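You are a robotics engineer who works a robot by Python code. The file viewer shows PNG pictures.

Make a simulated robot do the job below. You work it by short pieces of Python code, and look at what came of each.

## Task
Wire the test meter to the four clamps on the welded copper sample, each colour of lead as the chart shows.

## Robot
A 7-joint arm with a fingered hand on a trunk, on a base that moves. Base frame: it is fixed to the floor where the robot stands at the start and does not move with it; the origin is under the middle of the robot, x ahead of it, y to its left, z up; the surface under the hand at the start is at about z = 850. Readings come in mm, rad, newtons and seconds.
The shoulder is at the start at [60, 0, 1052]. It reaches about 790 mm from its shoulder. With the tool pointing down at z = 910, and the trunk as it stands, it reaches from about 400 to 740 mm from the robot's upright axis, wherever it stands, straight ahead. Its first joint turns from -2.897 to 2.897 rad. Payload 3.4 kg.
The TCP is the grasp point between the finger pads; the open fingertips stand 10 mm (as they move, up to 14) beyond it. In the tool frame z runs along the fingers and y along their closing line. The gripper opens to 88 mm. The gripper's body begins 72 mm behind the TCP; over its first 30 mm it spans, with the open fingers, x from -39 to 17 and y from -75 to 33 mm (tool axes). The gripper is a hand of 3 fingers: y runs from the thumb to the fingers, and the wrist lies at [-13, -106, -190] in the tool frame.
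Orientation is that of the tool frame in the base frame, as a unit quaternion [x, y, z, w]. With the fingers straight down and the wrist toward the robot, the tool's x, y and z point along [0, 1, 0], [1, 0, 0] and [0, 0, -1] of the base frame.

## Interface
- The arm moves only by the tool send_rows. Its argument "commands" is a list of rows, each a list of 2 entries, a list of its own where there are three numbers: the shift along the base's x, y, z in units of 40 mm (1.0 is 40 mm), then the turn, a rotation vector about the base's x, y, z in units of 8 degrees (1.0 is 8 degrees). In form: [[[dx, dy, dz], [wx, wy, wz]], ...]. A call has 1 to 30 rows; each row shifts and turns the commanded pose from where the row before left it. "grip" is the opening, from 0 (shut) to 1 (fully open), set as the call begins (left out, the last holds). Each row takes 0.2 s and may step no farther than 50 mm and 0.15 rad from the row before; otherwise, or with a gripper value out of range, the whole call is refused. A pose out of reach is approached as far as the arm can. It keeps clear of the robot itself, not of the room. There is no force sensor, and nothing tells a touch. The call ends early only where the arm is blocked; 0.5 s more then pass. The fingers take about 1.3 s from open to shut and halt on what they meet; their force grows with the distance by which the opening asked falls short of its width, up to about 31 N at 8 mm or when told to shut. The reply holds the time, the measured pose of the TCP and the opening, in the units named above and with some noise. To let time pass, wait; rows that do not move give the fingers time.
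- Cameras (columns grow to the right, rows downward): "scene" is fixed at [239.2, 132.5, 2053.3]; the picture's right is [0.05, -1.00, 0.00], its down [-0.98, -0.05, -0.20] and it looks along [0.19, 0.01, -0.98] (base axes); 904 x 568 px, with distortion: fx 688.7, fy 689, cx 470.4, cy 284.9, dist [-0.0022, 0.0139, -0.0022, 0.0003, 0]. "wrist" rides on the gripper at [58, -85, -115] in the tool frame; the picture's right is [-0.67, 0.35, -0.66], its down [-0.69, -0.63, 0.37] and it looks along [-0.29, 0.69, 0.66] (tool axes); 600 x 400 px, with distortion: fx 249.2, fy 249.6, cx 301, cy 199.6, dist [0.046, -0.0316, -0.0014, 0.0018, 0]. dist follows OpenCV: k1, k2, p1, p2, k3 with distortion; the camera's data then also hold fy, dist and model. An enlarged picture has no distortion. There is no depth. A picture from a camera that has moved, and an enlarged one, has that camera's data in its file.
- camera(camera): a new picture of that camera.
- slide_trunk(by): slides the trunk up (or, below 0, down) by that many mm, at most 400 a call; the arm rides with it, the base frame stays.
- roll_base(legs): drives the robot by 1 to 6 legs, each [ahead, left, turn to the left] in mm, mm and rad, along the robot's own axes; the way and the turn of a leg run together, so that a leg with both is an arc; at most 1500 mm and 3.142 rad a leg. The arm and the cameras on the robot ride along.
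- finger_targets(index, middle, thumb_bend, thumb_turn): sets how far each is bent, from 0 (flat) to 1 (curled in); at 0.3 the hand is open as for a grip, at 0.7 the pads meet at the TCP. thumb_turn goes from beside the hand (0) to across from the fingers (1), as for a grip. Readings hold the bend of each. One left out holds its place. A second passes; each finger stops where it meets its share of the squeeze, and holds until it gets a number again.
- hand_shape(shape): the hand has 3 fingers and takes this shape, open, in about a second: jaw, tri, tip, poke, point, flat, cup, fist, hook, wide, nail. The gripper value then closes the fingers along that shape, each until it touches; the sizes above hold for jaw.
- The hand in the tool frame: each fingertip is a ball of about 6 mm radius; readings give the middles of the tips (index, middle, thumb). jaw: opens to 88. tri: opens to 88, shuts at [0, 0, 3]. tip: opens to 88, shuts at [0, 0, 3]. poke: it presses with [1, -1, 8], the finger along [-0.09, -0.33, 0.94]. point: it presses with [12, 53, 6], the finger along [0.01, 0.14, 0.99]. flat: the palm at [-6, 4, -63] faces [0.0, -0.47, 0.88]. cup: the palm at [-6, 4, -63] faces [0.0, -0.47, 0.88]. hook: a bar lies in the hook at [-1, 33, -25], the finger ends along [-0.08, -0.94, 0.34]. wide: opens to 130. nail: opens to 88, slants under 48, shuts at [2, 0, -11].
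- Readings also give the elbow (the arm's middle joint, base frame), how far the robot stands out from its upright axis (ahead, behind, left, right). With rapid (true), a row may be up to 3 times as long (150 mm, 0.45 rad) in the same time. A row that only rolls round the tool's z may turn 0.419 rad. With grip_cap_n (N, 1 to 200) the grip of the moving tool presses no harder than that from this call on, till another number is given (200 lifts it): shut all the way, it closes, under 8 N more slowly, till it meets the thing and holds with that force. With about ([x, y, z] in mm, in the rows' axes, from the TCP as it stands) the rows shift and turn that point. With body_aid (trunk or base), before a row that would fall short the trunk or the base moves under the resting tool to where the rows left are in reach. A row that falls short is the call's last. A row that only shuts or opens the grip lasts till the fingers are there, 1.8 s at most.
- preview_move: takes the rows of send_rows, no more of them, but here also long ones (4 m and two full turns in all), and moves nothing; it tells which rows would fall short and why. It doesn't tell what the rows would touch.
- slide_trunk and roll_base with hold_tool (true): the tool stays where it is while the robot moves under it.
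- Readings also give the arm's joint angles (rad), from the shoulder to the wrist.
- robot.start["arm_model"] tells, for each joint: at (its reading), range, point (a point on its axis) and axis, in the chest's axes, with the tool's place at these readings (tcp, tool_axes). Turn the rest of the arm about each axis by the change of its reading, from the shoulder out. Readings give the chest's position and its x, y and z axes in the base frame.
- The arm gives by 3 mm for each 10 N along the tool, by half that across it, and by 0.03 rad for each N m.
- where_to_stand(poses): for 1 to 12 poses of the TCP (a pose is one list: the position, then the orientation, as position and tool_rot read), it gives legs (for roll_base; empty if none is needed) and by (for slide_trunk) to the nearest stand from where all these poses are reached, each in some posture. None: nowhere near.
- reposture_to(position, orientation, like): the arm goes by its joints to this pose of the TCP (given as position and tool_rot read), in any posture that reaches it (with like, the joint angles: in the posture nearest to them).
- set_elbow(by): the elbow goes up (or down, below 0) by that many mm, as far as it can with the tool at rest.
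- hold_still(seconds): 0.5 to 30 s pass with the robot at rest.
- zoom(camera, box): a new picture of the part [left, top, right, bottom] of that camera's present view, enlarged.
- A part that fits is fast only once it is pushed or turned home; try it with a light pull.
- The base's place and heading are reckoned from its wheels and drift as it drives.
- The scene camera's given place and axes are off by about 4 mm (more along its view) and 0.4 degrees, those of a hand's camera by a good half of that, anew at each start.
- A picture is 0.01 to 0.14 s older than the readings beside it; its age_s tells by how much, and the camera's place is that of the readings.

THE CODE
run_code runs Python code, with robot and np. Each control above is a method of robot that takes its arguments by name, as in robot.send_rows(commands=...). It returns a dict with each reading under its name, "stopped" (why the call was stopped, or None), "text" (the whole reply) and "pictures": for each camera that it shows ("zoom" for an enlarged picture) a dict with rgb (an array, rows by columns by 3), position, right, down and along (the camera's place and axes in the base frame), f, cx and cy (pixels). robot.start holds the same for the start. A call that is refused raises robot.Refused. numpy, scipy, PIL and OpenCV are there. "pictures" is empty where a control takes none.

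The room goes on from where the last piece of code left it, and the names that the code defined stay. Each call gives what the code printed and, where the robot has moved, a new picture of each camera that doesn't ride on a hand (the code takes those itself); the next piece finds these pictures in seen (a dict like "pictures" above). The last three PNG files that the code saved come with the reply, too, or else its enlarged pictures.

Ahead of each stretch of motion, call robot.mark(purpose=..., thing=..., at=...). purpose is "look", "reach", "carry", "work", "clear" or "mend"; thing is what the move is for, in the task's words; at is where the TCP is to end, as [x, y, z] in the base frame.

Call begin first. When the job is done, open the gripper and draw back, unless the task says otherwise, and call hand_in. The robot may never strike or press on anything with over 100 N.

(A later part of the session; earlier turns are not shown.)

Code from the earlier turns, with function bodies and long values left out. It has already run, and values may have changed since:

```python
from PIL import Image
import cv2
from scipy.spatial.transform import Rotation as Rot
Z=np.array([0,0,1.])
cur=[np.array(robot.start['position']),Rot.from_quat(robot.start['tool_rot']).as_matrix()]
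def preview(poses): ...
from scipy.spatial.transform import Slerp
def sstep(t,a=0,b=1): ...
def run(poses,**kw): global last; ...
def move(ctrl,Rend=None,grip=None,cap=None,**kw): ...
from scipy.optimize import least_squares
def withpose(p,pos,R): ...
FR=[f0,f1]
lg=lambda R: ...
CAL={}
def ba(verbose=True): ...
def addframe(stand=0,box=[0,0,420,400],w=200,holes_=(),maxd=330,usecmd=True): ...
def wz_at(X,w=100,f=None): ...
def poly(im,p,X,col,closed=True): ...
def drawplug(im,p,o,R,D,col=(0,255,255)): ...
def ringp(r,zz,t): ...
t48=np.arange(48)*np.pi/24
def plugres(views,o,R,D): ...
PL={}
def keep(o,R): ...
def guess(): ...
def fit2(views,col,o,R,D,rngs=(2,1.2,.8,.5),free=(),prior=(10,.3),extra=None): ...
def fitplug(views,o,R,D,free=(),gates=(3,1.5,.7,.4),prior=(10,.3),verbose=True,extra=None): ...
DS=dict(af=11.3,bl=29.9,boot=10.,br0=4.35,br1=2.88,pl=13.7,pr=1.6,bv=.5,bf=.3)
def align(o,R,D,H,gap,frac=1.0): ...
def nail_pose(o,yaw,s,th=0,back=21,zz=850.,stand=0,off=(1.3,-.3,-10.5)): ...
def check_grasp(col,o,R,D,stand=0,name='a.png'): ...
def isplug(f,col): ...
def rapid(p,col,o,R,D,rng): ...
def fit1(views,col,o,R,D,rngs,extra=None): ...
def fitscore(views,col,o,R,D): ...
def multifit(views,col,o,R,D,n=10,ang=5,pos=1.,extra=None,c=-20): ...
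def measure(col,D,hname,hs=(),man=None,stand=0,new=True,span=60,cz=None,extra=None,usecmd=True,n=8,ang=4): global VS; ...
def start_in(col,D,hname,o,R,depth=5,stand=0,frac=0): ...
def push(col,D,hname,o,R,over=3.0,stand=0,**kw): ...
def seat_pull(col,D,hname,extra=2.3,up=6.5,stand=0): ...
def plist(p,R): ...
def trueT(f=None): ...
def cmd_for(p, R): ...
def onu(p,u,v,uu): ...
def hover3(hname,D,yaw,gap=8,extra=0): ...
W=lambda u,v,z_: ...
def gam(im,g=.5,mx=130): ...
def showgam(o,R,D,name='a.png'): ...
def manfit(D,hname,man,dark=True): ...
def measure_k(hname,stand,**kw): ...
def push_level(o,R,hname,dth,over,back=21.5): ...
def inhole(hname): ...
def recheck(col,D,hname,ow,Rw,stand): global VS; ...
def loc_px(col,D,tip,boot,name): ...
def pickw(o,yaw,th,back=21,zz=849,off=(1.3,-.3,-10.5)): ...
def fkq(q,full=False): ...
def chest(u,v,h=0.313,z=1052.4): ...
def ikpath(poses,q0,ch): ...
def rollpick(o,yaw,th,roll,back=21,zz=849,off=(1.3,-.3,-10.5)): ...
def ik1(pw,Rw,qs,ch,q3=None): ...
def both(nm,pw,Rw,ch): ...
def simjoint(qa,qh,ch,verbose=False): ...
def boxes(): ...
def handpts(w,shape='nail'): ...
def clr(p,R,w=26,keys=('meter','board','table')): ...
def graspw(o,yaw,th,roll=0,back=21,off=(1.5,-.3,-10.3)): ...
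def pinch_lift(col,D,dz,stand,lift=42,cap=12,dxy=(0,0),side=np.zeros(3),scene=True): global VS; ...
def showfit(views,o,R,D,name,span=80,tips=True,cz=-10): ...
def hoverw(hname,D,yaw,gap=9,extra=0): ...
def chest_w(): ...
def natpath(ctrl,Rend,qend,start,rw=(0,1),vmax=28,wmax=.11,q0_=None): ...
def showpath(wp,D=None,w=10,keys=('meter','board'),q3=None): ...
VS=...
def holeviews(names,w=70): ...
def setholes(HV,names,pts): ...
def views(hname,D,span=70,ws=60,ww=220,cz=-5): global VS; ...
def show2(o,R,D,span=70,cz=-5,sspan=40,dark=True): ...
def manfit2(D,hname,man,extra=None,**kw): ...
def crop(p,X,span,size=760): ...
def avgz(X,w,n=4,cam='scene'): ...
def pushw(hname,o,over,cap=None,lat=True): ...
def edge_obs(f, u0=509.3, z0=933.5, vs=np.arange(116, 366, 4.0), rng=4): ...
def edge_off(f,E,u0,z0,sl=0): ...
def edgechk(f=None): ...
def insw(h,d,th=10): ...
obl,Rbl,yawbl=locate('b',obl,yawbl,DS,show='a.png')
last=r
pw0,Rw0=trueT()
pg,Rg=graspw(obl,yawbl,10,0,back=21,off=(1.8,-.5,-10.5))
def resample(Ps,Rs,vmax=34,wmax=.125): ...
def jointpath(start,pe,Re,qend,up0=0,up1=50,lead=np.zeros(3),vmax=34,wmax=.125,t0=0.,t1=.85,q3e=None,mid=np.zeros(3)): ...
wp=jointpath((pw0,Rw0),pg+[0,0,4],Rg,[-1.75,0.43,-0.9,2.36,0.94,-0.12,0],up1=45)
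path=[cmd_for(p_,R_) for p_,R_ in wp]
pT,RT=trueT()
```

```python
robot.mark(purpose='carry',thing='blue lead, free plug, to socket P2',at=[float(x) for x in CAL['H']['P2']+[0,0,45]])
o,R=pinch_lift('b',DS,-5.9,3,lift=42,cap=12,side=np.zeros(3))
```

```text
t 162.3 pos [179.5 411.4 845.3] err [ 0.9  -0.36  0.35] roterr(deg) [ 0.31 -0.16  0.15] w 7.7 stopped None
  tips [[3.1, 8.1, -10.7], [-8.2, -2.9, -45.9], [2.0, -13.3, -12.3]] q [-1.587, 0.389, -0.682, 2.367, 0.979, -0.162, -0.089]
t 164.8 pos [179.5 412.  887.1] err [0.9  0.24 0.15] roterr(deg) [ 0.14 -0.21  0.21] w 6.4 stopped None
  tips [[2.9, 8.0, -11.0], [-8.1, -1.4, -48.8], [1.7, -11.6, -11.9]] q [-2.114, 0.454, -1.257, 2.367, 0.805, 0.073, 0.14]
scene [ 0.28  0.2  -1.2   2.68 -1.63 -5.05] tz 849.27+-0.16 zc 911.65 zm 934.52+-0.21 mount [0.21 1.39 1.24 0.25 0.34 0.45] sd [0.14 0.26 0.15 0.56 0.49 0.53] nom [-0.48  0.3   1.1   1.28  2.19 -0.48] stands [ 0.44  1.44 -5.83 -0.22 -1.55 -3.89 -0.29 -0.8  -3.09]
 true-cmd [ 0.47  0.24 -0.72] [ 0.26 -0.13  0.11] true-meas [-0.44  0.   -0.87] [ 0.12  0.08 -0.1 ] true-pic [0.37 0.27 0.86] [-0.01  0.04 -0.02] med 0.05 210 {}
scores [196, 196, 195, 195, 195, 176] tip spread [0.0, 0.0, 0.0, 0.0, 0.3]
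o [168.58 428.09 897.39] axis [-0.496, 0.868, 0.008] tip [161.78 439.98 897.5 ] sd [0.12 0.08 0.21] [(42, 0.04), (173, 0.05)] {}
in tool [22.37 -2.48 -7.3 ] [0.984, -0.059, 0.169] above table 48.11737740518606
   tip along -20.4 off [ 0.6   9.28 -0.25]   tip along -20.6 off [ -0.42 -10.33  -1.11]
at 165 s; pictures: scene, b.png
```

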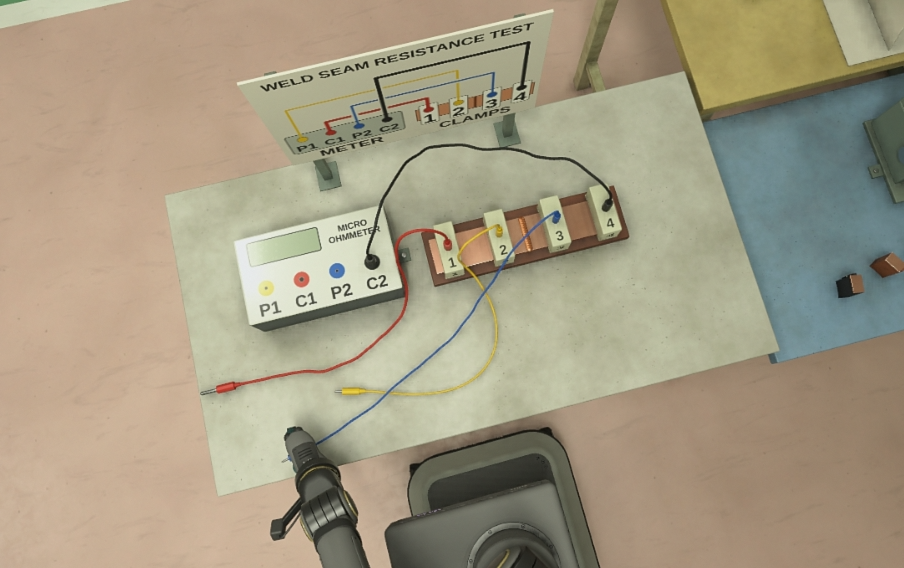

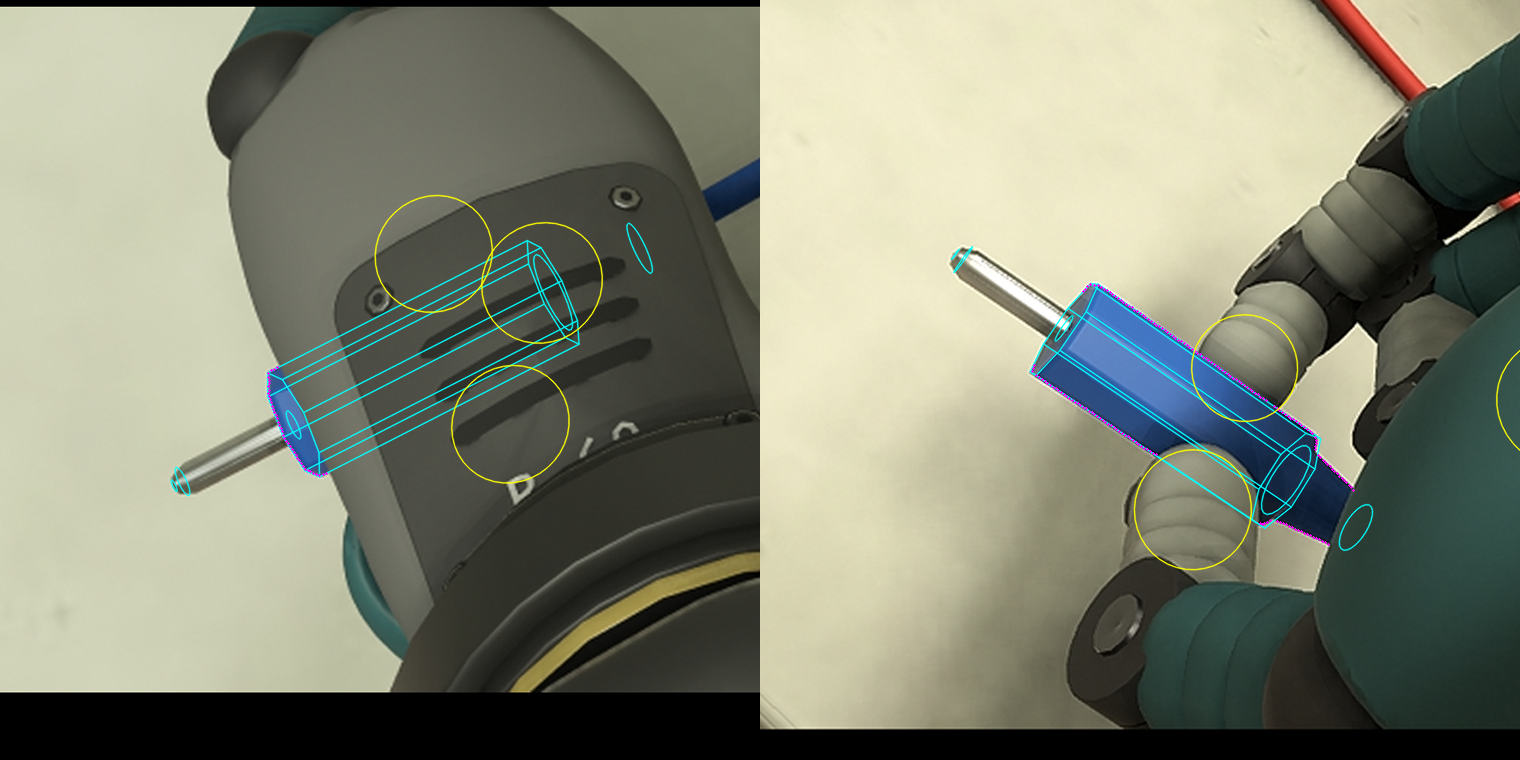

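```python
pw0,Rw0=trueT()
pe,Re=hoverw('P2',DS,-16,gap=7)
print(pe,np.round(Re,2),'seated:',clr(pe-[0,0,7+14+3],Re,8))
wp=jointpath((pw0,Rw0),pe,Re,[-1.3,0.82,-0.95,1.97,0.6,-0.72,-1.2],up0=35,up1=50,vmax=30,wmax=.115,t1=.88)
showpath(wp,DS,8,keys=('meter','table'))
path=[cmd_for(p_,R_) for p_,R_ in wp];r=preview(path)
```

```text
[487.65 367.27 976.14] [[-0.15  0.28  0.95]
 [ 0.1   0.96 -0.27]
 [-0.98  0.06 -0.17]] seated: {'meter': (9.4, 'idx2.0'), 'table': (42.0, 'cam0.0'), 'board': (168.3, 'idx1.0')}
[-2.12  0.46 -1.26  2.37  0.85  0.07  0.11] [-1.28  0.87 -0.95  1.97  0.51 -0.67 -1.07] 0.0 0.0
[294.0, 339.0, 889.0] tip z 901 ax [-0.2, 1.0, 0.0] meter 167 table 44 [-2.1, 0.4, -1.3, 2.4, 0.8, 0.1, 0.2] 0
[295.0, 339.0, 896.0] tip z 911 ax [-0.2, 1.0, 0.1] meter 165 table 50 [-2.1, 0.3, -1.2, 2.4, 0.8, 0.1, 0.2] 0
[304.0, 337.0, 911.0] tip z 929 ax [-0.1, 1.0, 0.2] meter 155 table 65 [-2.0, 0.2, -1.2, 2.4, 0.8, 0.0, 0.1] 0
[325.0, 331.0, 926.0] tip z 945 ax [-0.1, 1.0, 0.2] meter 136 table 81 [-1.9, 0.1, -1.2, 2.4, 0.7, 0.0, 0.1] 0
[347.0, 325.0, 937.0] tip z 954 ax [-0.2, 1.0, 0.2] meter 120 table 92 [-1.9, 0.1, -1.2, 2.4, 0.7, -0.0, 0.0] 0
[367.0, 319.0, 946.0] tip z 960 ax [-0.2, 1.0, 0.1] meter 107 table 98 [-1.9, 0.2, -1.2, 2.3, 0.7, -0.1, -0.0] 0
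[385.0, 312.0, 953.0] tip z 965 ax [-0.2, 1.0, 0.0] meter 98 table 104 [-1.9, 0.2, -1.2, 2.3, 0.7, -0.1, -0.1] 0
[402.0, 306.0, 960.0] tip z 968 ax [-0.3, 1.0, -0.1] meter 90 table 109 [-1.8, 0.2, -1.2, 2.3, 0.6, -0.1, -0.1] 0
[418.0, 299.0, 966.0] tip z 971 ax [-0.3, 0.9, -0.2] meter 84 table 114 [-1.8, 0.3, -1.2, 2.3, 0.6, -0.2, -0.2] 0
[434.0, 292.0, 973.0] tip z 974 ax [-0.3, 0.9, -0.2] meter 77 table 119 [-1.8, 0.3, -1.2, 2.2, 0.6, -0.2, -0.3] 0
[449.0, 285.0, 979.0] tip z 976 ax [-0.3, 0.9, -0.3] meter 73 table 124 [-1.7, 0.3, -1.2, 2.2, 0.6, -0.3, -0.4] 0
[463.0, 278.0, 985.0] tip z 979 ax [-0.3, 0.9, -0.4] meter 70 table 129 [-1.7, 0.4, -1.1, 2.2, 0.6, -0.3, -0.4] 0
[477.0, 271.0, 992.0] tip z 981 ax [-0.3, 0.8, -0.5] meter 69 table 134 [-1.6, 0.4, -1.1, 2.2, 0.6, -0.3, -0.5] 0
[491.0, 263.0, 998.0] tip z 984 ax [-0.2, 0.8, -0.6] meter 68 table 140 [-1.6, 0.4, -1.1, 2.2, 0.6, -0.4, -0.6] 0
[504.0, 255.0, 1004.0] tip z 986 ax [-0.2, 0.7, -0.7] meter 67 table 145 [-1.6, 0.5, -1.1, 2.1, 0.6, -0.4, -0.6] 0
[516.0, 248.0, 1010.0] tip z 989 ax [-0.2, 0.6, -0.8] meter 67 table 142 [-1.5, 0.5, -1.1, 2.1, 0.6, -0.5, -0.7] 0
[529.0, 240.0, 1015.0] tip z 991 ax [-0.1, 0.6, -0.8] meter 70 table 137 [-1.5, 0.5, -1.0, 2.1, 0.6, -0.5, -0.8] 0
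[541.0, 232.0, 1020.0] tip z 993 ax [-0.1, 0.5, -0.9] meter 75 table 131 [-1.4, 0.6, -1.0, 2.1, 0.6, -0.5, -0.9] 0
[552.0, 224.0, 1024.0] tip z 995 ax [-0.0, 0.4, -0.9] meter 79 table 126 [-1.4, 0.6, -1.0, 2.0, 0.5, -0.6, -0.9] 0
[562.0, 216.0, 1027.0] tip z 995 ax [-0.0, 0.3, -1.0] meter 81 table 120 [-1.3, 0.6, -1.0, 2.0, 0.5, -0.6, -1.0] 0
[572.0, 209.0, 1024.0] tip z 991 ax [0.0, 0.2, -1.0] meter 77 table 112 [-1.3, 0.7, -0.9, 2.0, 0.5, -0.7, -1.1] 0
[574.0, 207.0, 1004.0] tip z 970 ax [0.0, 0.1, -1.0] meter 60 table 91 [-1.2, 0.7, -0.9, 2.0, 0.5, -0.7, -1.1] 0
[574.0, 207.0, 985.0] tip z 951 ax [0.0, 0.0, -1.0] meter 42 table 74 [-1.2, 0.8, -0.9, 2.0, 0.5, -0.7, -1.2] 0
[574.0, 207.0, 976.0] tip z 942 ax [0.0, -0.0, -1.0] meter 33 table 66 [-1.2, 0.8, -0.8, 2.0, 0.5, -0.7, -1.2] 0
every row is in reach
fingertips at the last pose, as now bent (base frame): [[478.0, 380.0, 976.0], [441.0, 380.0, 993.0], [472.0, 361.0, 976.0]]
at 165 s; pictures: scene
```

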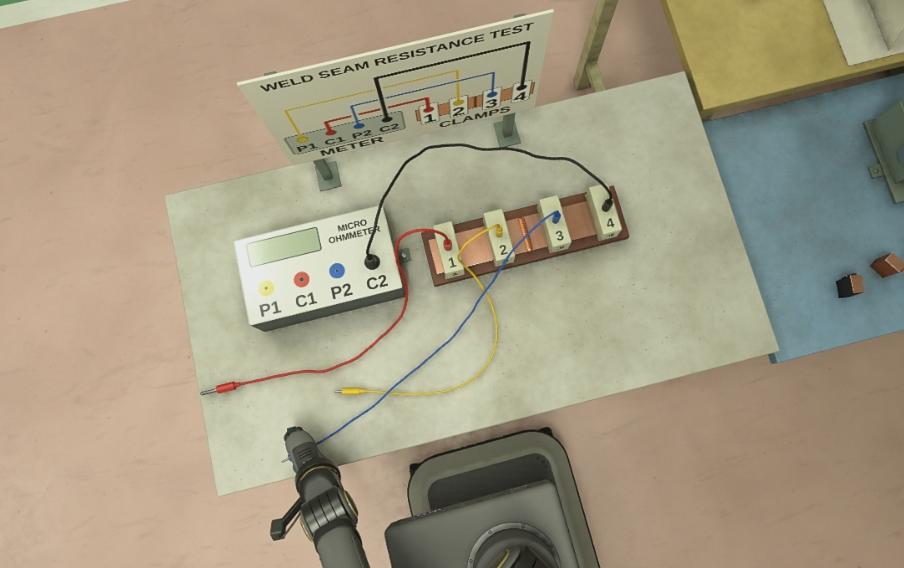

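```python
wp=jointpath((pw0,Rw0),pe,Re,[-1.3,0.82,-0.95,1.97,0.6,-0.72,-1.2],up0=35,up1=36,vmax=30,wmax=.115,t1=.88)
print(min(clr(p_,R_,8)['meter'][0] for p_,R_ in wp[:-3]))
path=[cmd_for(p_,R_) for p_,R_ in wp];r=preview(path)
if 'every row is in reach' in r['text']:
    run(path)
    f=addframe(stand=3,box=[0,0,600,400],maxd=450,usecmd=False);ba(1);print(f['cam'][0])
    HV=holeviews(['P2','C1','P1'],w=70)
    w=robot.camera(camera='wrist')['pictures']['wrist'];Image.fromarray(cv2.resize(w['rgb'],None,fx=2,fy=2,interpolation=cv2.INTER_CUBIC)).save('a.png')
```

```text
[-2.12  0.46 -1.26  2.37  0.85  0.07  0.11] [-1.28  0.87 -0.95  1.97  0.51 -0.67 -1.07] 0.0 0.0
57.7
every row is in reach
fingertips at the last pose, as now bent (base frame): [[479.0, 380.0, 976.0], [441.0, 380.0, 993.0], [472.0, 361.0, 976.0]]
t 169.9 pos [488.5 369.5 974.7] err [ 2.16  0.16 -2.17] roterr(deg) [ 0.19  0.12 -0.16] w 6.3 stopped None
  tips [[2.9, 8.0, -11.0], [-8.1, -1.4, -48.8], [1.7, -11.6, -11.9]] q [-1.463, 1.201, -1.243, 1.958, 0.34, -0.527, -0.553]
scene [ 0.28  0.2  -1.2   2.68 -1.63 -5.05] tz 849.27+-0.16 zc 911.65 zm 934.52+-0.21 mount [0.22 1.39 1.24 0.23 0.35 0.44] sd [0.14 0.26 0.15 0.56 0.49 0.53] nom [-0.46  0.31  1.1   1.23  2.21 -0.51] stands [ 0.44  1.44 -5.83 -0.22 -1.54 -3.89 -0.3  -0.8  -3.09]
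 true-cmd [ 2.08  0.61 -2.9 ] [ 0.17  0.13 -0.08] true-meas [-0.08  0.45 -0.73] [-0.02  0.01  0.08] true-pic [ 0.13 -0.7   1.15] [ 0.02 -0.01 -0.08] med 0.00 0 {}
[348.82 325.   931.77]
P2 [447.74 296.82]
C1 [449.51 294.96]
P1 [449.88 296.11]
at 170 s; pictures: scene, c.png, a.png
```

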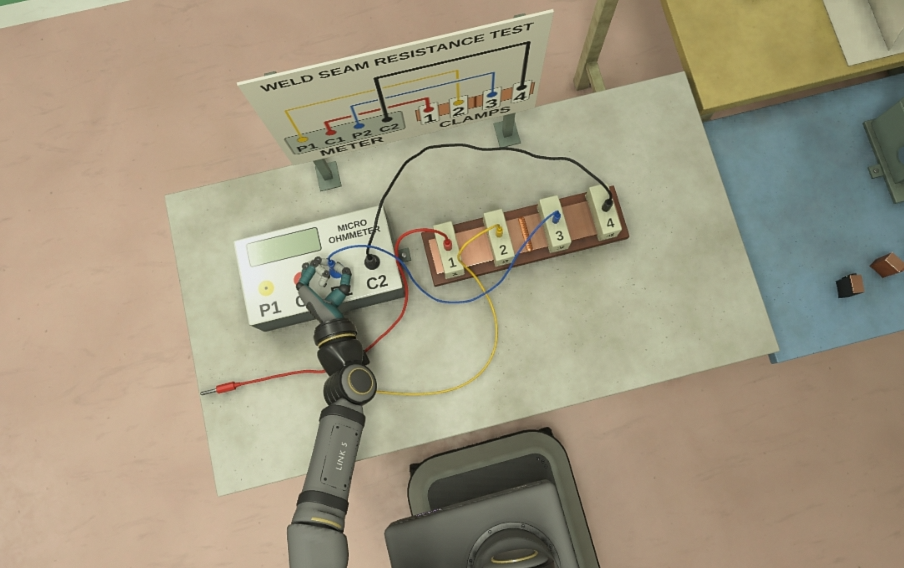

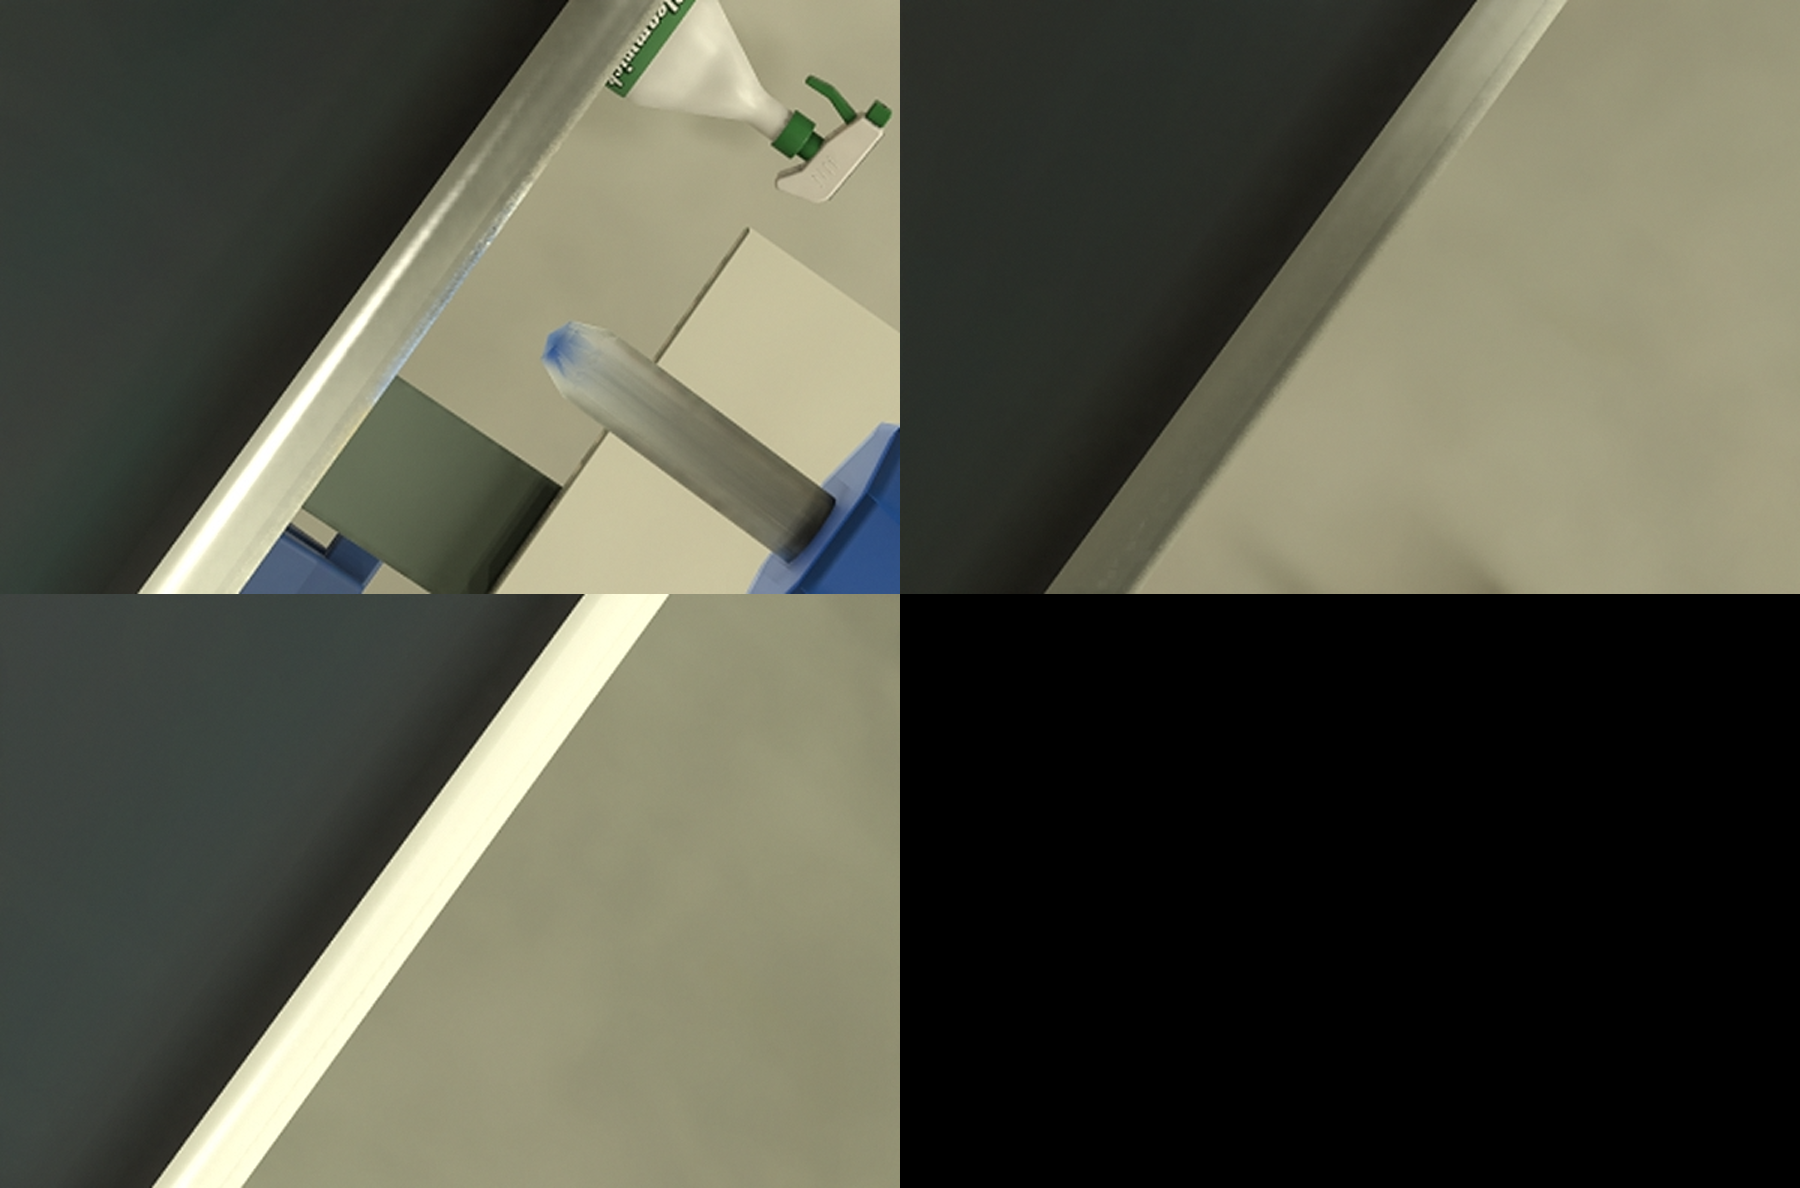

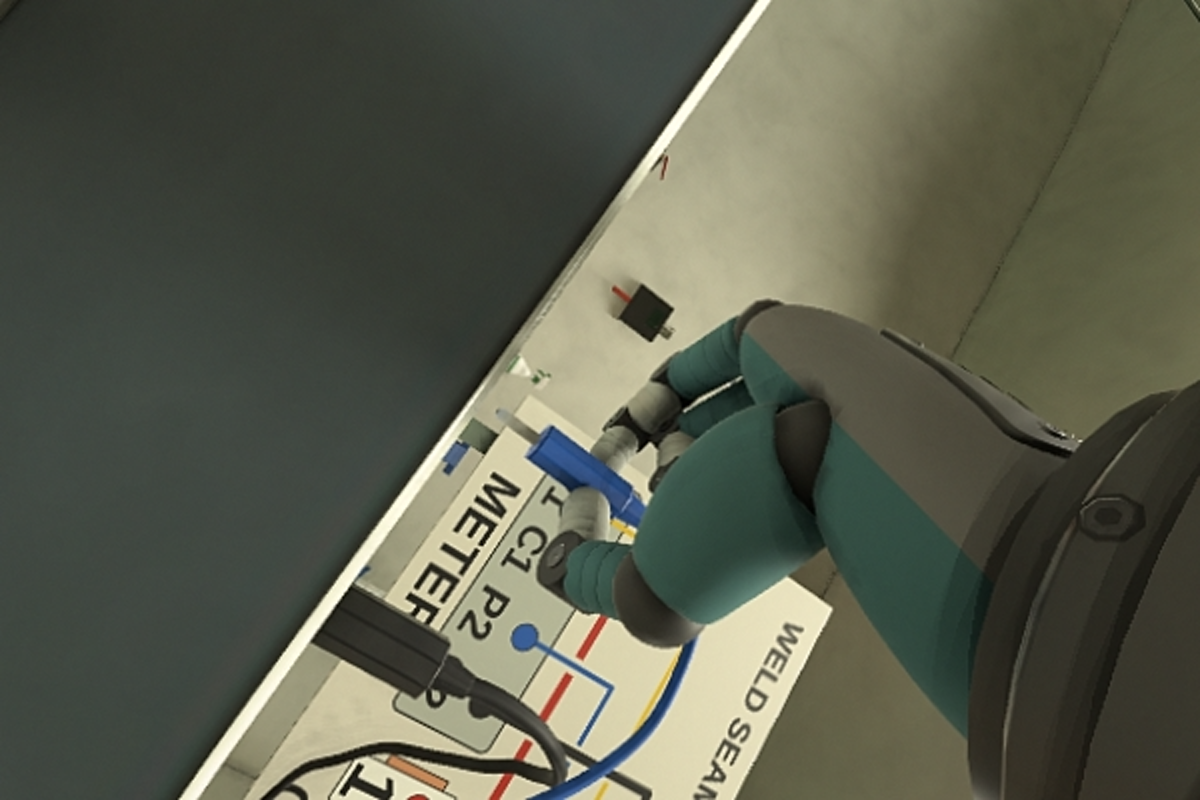

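```python
def shiftframe(d):
    f=FR[-1];sp_,sR_=CAL['stand'][f['stand']]
    f['T']=(f['T'][0]+sR_.T@d,f['T'][1]);f['cam']=(f['cam'][0]+d,f['cam'][1])
def measure2(col,D,hname,stand,new=True,span=60,cz=-10,extra=None,n=6,ang=4,start=None,ww=170):
    global VS
    if new: addframe(stand=stand,box=[0,0,600,400],maxd=450,usecmd=False)
    ba(0)
    if not FR[-1]['H']: shiftframe(Z*edgechk())
    o,R=guess() if start is None else start;H=CAL['H'][hname]
    VS=[dict(p=avgz(o-R[:,2]*18,50,3),sw=1.5),dict(p=wz_at(o+R[:,2]*cz,ww))]
    o,R=multifit(VS,col,o,R,D,n=n,ang=ang,extra=extra);tot=np.zeros(3)
    for it in range(4):
        V=VS[0]
        s=least_squares(lambda x:np.concatenate([e for e,w in plugres([V],o+[x[0],x[1],0],R,D)]),[0,0],loss='soft_l1',f_scale=.1,diff_step=None,x_scale=1,jac='3-point')
        d=np.r_[s.x,0]*(1.6 if it<3 else 1);tot+=d;shiftframe(d);VS[1]['p']=withpose(VS[1]['p'],*FR[-1]['cam']);o=o+d
        o,R=fit1(VS,col,o,R,D,(.6,),extra)
    o,R,_=fit2(VS,col,o,R,D,rngs=(.5,),extra=extra);keep(o,R)
    for V in VS: V['hole']=(H,D['pr']+.62)
    print('camera shift',tot,'\nTIP-HOLE',o+R[:,2]*D['pl']-H,'front-hole',o-H,'in tool',PL['o'],np.round(PL['R'][:,2],3).tolist())
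    for t in last['fingertips'][::2]:
        d=np.array(t)-PL['o'];s=d@PL['R'][:,2];print('   tip along %.1f'%s,'off',d-s*PL['R'][:,2],end='')
    print();show2(o,R,D,span=span,cz=cz,dark=False)
    im=np.array(Image.open('b.png'))[760:];q=VS[0]['shown'];t_=im[:,:760].copy();poly(t_,q,H+ringp(13,0,t48),(0,255,0));im[:,:760]=t_;Image.fromarray(im).save('b.png')
    return o,R
o,R=measure2('b',DS,'P2',3,new=False)
```

```text
edge: camera really higher by 0.42
scores [223, 222, 222, 220, 203, 202] tip spread [0.1, 0.1, 0.1, 0.6, 0.5]
o [477.57 370.07 953.18] axis [-0.034, 0.026, -0.999] tip [477.1  370.42 939.49] sd [0.68 0.25 0.04] [(56, 0.1), (190, 0.07)] {}
o [478.14 370.48 953.15] axis [-0.016, 0.035, -0.999] tip [477.92 370.97 939.46] sd [0.56 0.21 0.04] [(60, 0.06), (189, 0.05)] {}
camera shift [0.16 0.25 0.  ] 
TIP-HOLE [1.16 1.76 4.93] front-hole [ 1.38  1.27 18.62] in tool [22.84 -1.96 -7.71] [0.989, -0.027, 0.148]
   tip along -20.5 off [ 0.29  9.41 -0.26]   tip along -21.3 off [ -0.12 -10.21  -1.04]
at 170 s; pictures: b.png
```

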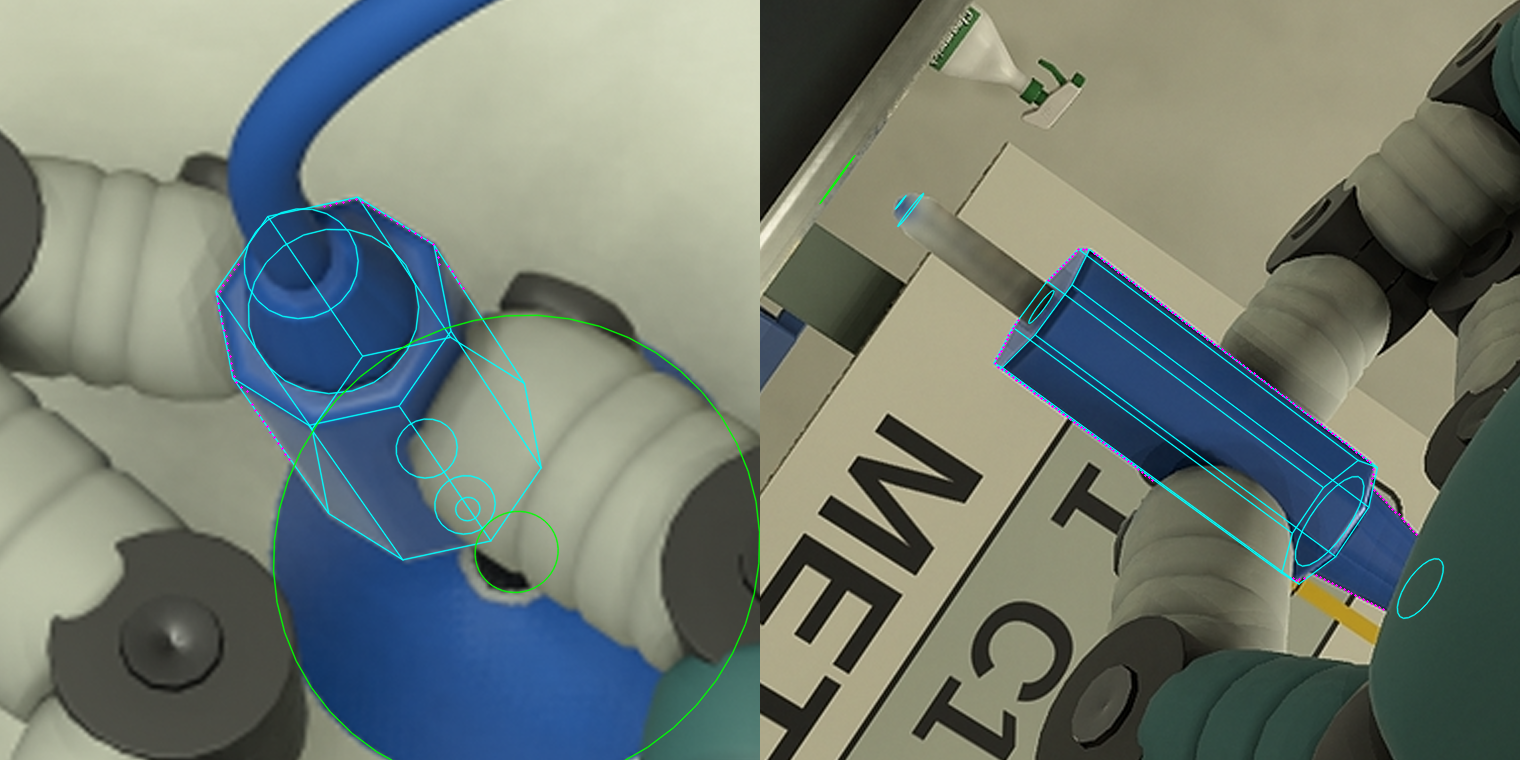

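```python
def pickview(o,R,D,span=26,n=6,name='a.png',ch=None):
    global QV
    c=o-R[:,2]*18;QV=crop(avgz(c,36,n),c,span,size=900)
    a=QV['rgb'].astype(float);g=a.mean(2) if ch is None else a[...,ch]
    lo,hi=np.percentile(g[250:750,250:650],[1,75]);g=np.clip((g-lo)/(hi-lo),0,1)*255
    im=QV['rgb'].copy();drawplug(im,QV,o,R,D,(0,255,255))
    Image.fromarray(np.hstack([np.dstack([g]*3).astype(np.uint8),im])).save(name)
pickview(o,R,DS,ch=0)
```

```text
at 170 s; pictures: a.png
```

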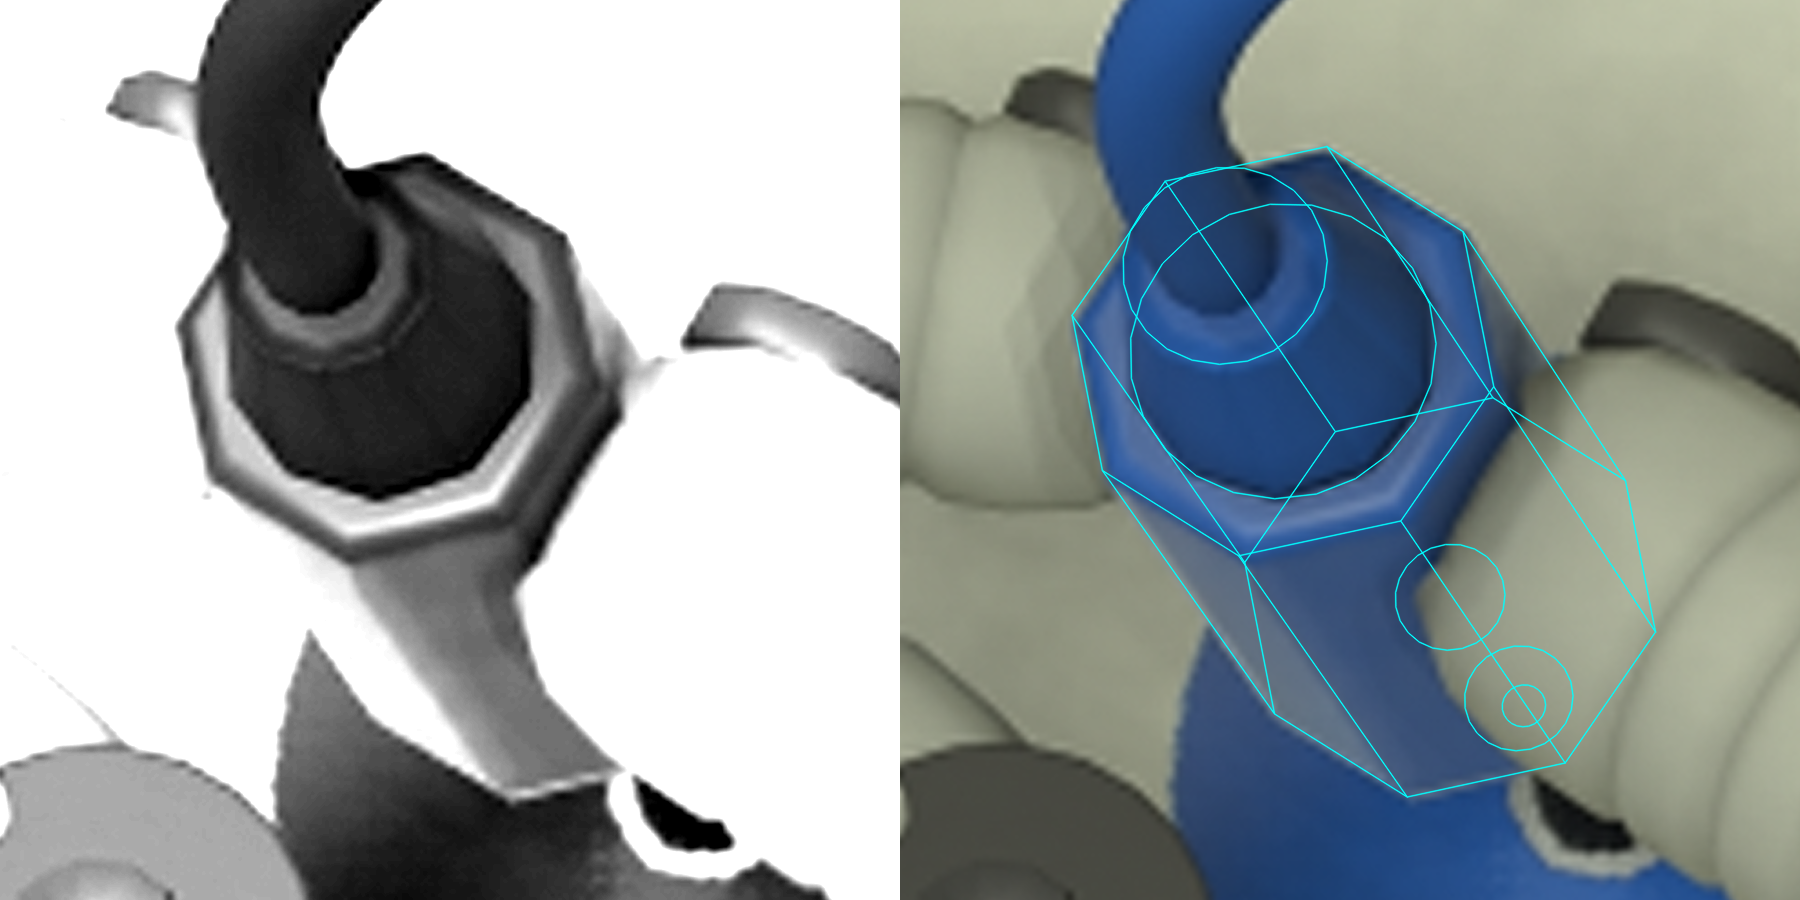

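```python
def addman(o,R,D,hname,man,extra=None):
    ex=[dict(p=QV,E=np.zeros((0,2)),man={k:np.array(v,float) for k,v in man.items()})]
    o,R,_=fitplug(VS+ex,o,R,D,gates=(.5,.5),extra=extra);keep(o,R);H=CAL['H'][hname]
    print('TIP-HOLE',o+R[:,2]*D['pl']-H,'front-hole',o-H,'in tool',PL['o'],np.round(PL['R'][:,2],3).tolist());return o,R
o,R=addman(o,R,DS,'P2',dict(body=[(400,735),(440,759),(480,783),(540,797),(570,790),(600,783)]))
pn,Rn=align(o,R,DS,CAL['H']['P2'],2.5)
move([pn],Rn,vmax=8,wmax=.07,nmin=3)
o,R=measure2('b',DS,'P2',3);pickview(o,R,DS,ch=0)
```

```text
o [477.88 370.37 953.14] axis [-0.025, 0.031, -0.999] tip [477.53 370.8  939.45] sd [0.06 0.05 0.04] [(60, 0.06), (189, 0.05), (6, 0.03)] {}
TIP-HOLE [0.77 1.59 4.93] front-hole [ 1.12  1.16 18.62] in tool [22.88 -2.14 -7.92] [0.99, -0.033, 0.141]
tip-hole [0.77 1.59 4.93] lean 2.3 shift [-1.66 -0.49 -2.07]
t 171.0 pos [485.9 369.2 974.3] err [ 1.22  0.36 -0.5 ] roterr(deg) [-0.15 -0.19  0.02] w 6.3 stopped None
  tips [[2.9, 8.0, -11.0], [-8.1, -1.4, -48.8], [1.7, -11.6, -11.9]] q [-1.485, 1.244, -1.255, 1.969, 0.372, -0.531, -0.576]
edge: camera really higher by -0.38
scores [240, 239, 239, 239, 190, 190] tip spread [0.0, 0.0, 0.1, 0.4, 0.4]
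o [476.1  368.95 951.1 ] axis [0.024, 0.004, -1.0] tip [476.43 369.   937.4 ] sd [0.87 0.32 0.05] [(46, 0.05), (189, 0.04)] {}
o [476.05 368.95 951.08] axis [0.022, 0.004, -1.0] tip [476.35 369.   937.38] sd [0.89 0.33 0.05] [(45, 0.04), (189, 0.04)] {}
camera shift [0.07 0.05 0.  ] 
TIP-HOLE [-0.4  -0.21  2.86] front-hole [-0.71 -0.26 16.55] in tool [22.84 -1.79 -7.55] [0.988, -0.02, 0.155]
   tip along -20.4 off [ 0.23  9.39 -0.3 ]   tip along -21.4 off [ -0.04 -10.23  -1.05]
at 171 s; pictures: scene, b.png, a.png
```

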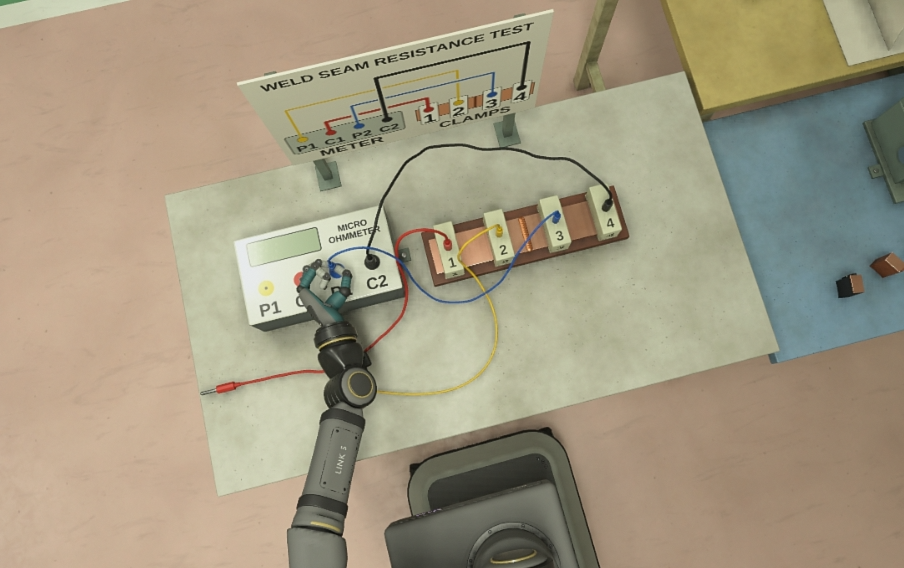

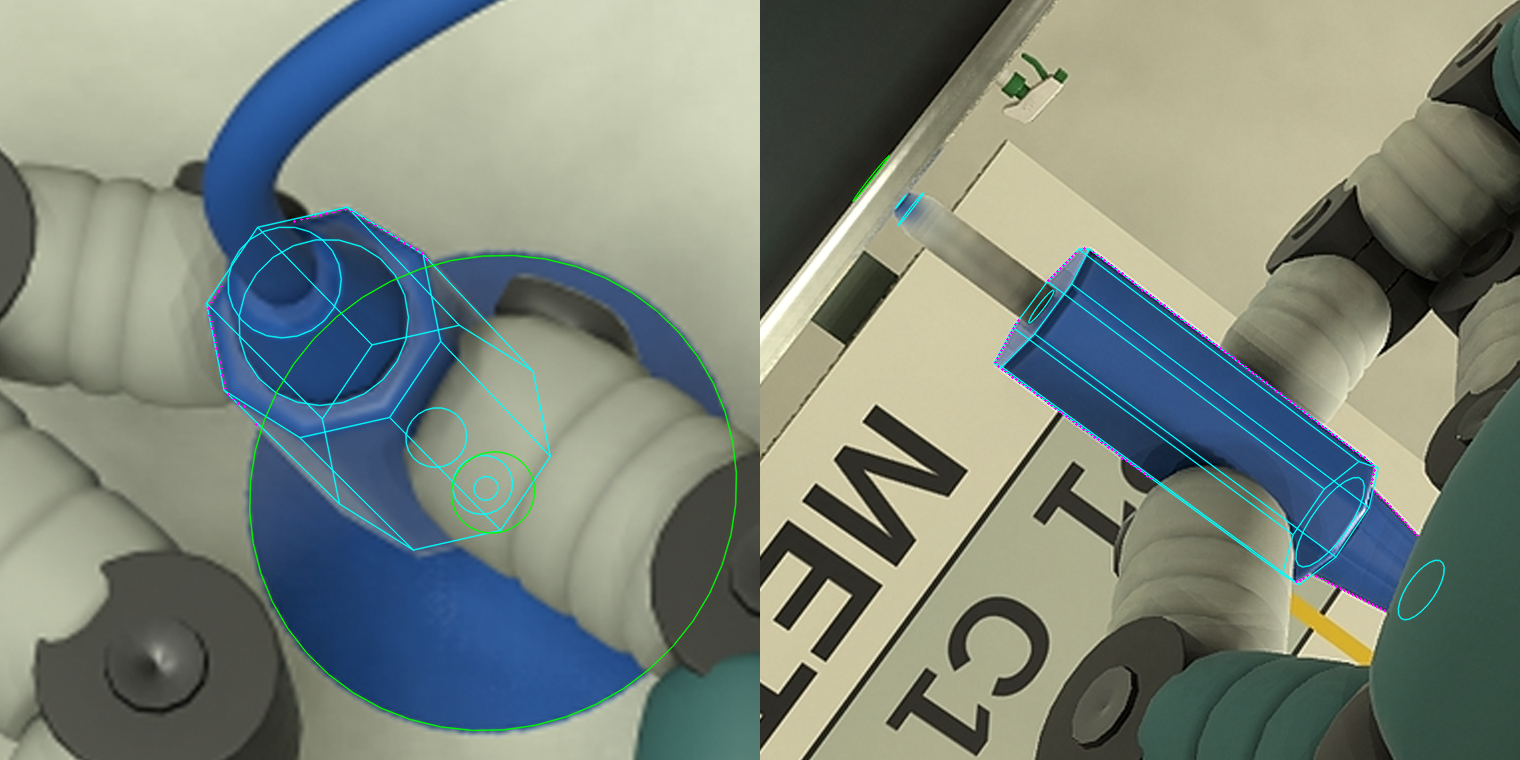

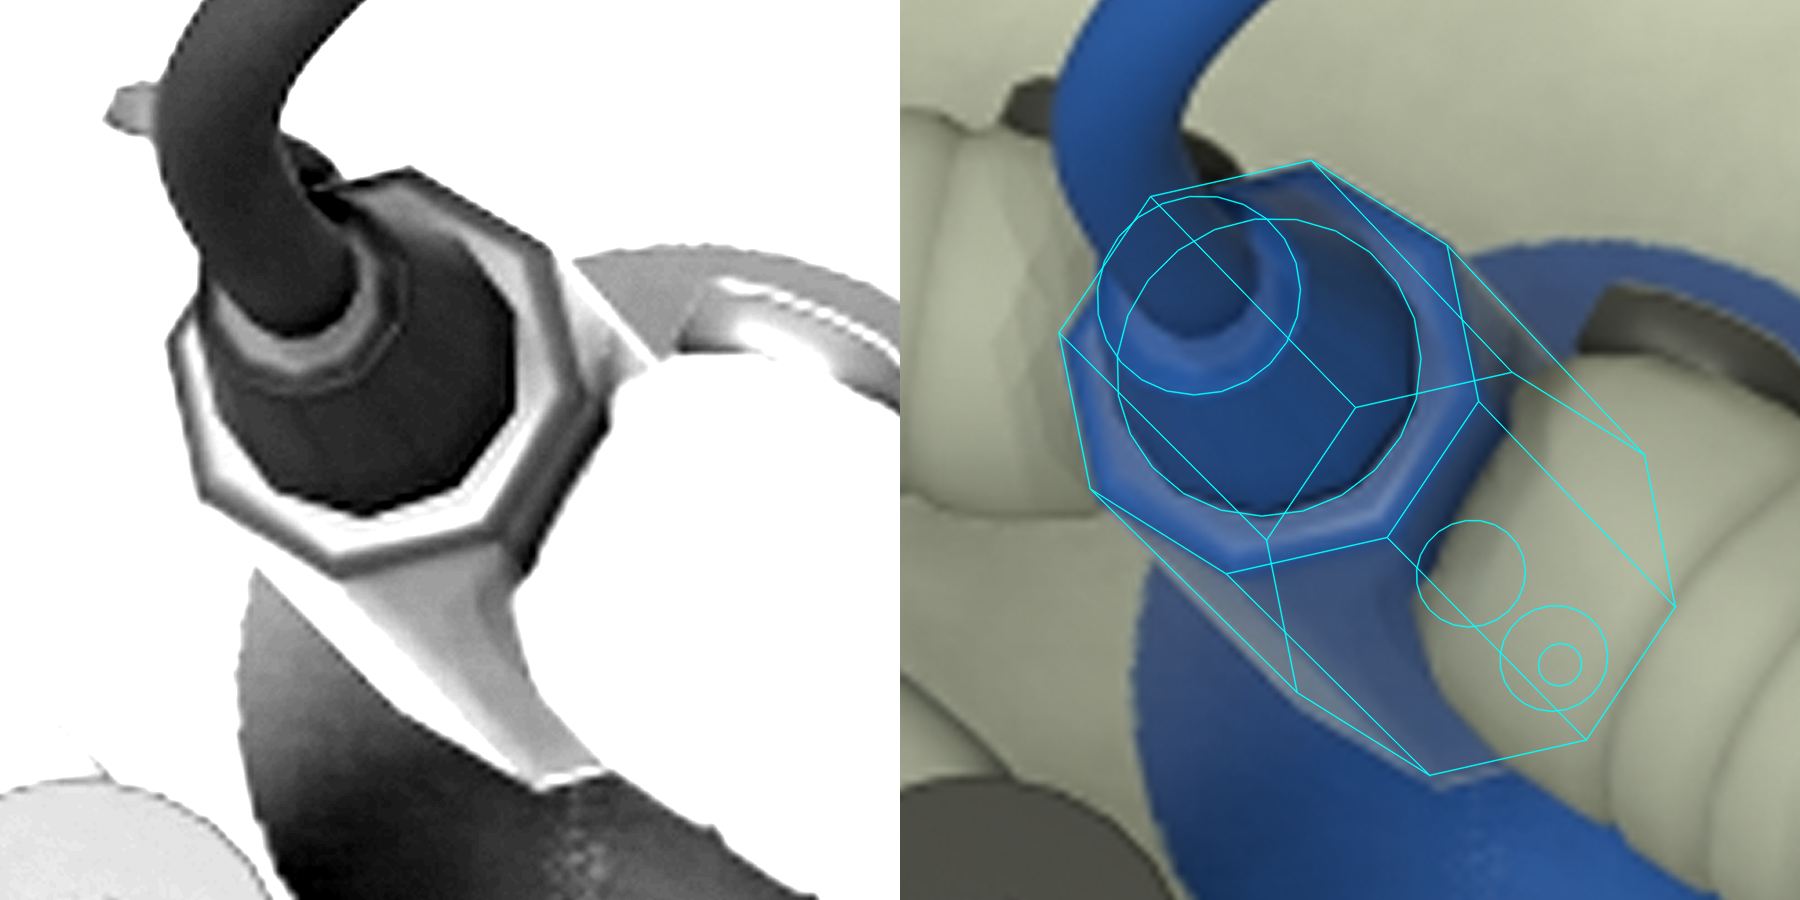

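```python
o,R=addman(o,R,DS,'P2',dict(body=[(340,654),(440,734),(490,764),(555,790),(575,785),(600,779)]))
robot.mark(purpose='work',thing='blue plug into socket P2',at=[float(x) for x in cur[0]-[0,0,17]])
def start2(o,R,D,hname,depth=5):
    pn,Rn=align(o,R,D,CAL['H'][hname],1.2,frac=0)
    return run([(pn+[0,0,.5],Rn),(pn,Rn),(pn-[0,0,.9],Rn)]+[(pn-[0,0,1.2+depth*t],Rn) for t in (.35,.75,1)])
start2(o,R,DS,'P2',4.5)
o,R=measure2('b',DS,'P2',3,n=4);pickview(o,R,DS,ch=0)
```

```text
o [475.41 368.71 951.06] axis [-0.0, -0.005, -1.0] tip [475.4  368.64 937.36] sd [0.06 0.05 0.04] [(45, 0.04), (189, 0.05), (6, 0.07)] {}
TIP-HOLE [-1.35 -0.57  2.83] front-hole [-1.35 -0.5  16.53] in tool [22.92 -2.2  -8.09] [0.99, -0.034, 0.136]
tip-hole [-1.35 -0.57  2.83] lean 0.3 shift [ 1.35  0.57 -1.63]
t 172.7 pos [487.8 368.2 968.2] err [ 1.77 -1.22  0.73] roterr(deg) [-0.04  0.05 -0.07] w 6.3 stopped None
  tips [[2.9, 8.0, -11.0], [-8.1, -1.4, -48.8], [1.7, -11.6, -11.9]] q [-1.475, 1.262, -1.243, 1.957, 0.387, -0.534, -0.574]
edge: camera really higher by -0.57
scores [192, 174, 168, 167] tip spread [1.1, 1.3, 1.3]
o [477.08 368.2  944.87] axis [0.018, 0.014, -1.0] tip [477.33 368.38 931.18] sd [1.03 0.38 0.05] [(8, 0.09), (189, 0.03)] {}
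o [476.55 367.12 944.86] axis [0.019, 0.014, -1.0] tip [476.82 367.31 931.16] sd [1.03 0.38 0.06] [(4, 0.02), (189, 0.03)] {}
camera shift [-0.48 -1.06  0.  ] 
TIP-HOLE [ 0.06 -1.9  -3.36] front-hole [-0.2  -2.1  10.33] in tool [22.81 -1.82 -7.87] [0.988, -0.012, 0.153]
   tip along -20.3 off [ 0.12  9.58 -0.03]   tip along -21.4 off [ -0.   -10.03  -0.76]
at 173 s; pictures: scene, b.png, a.png
```

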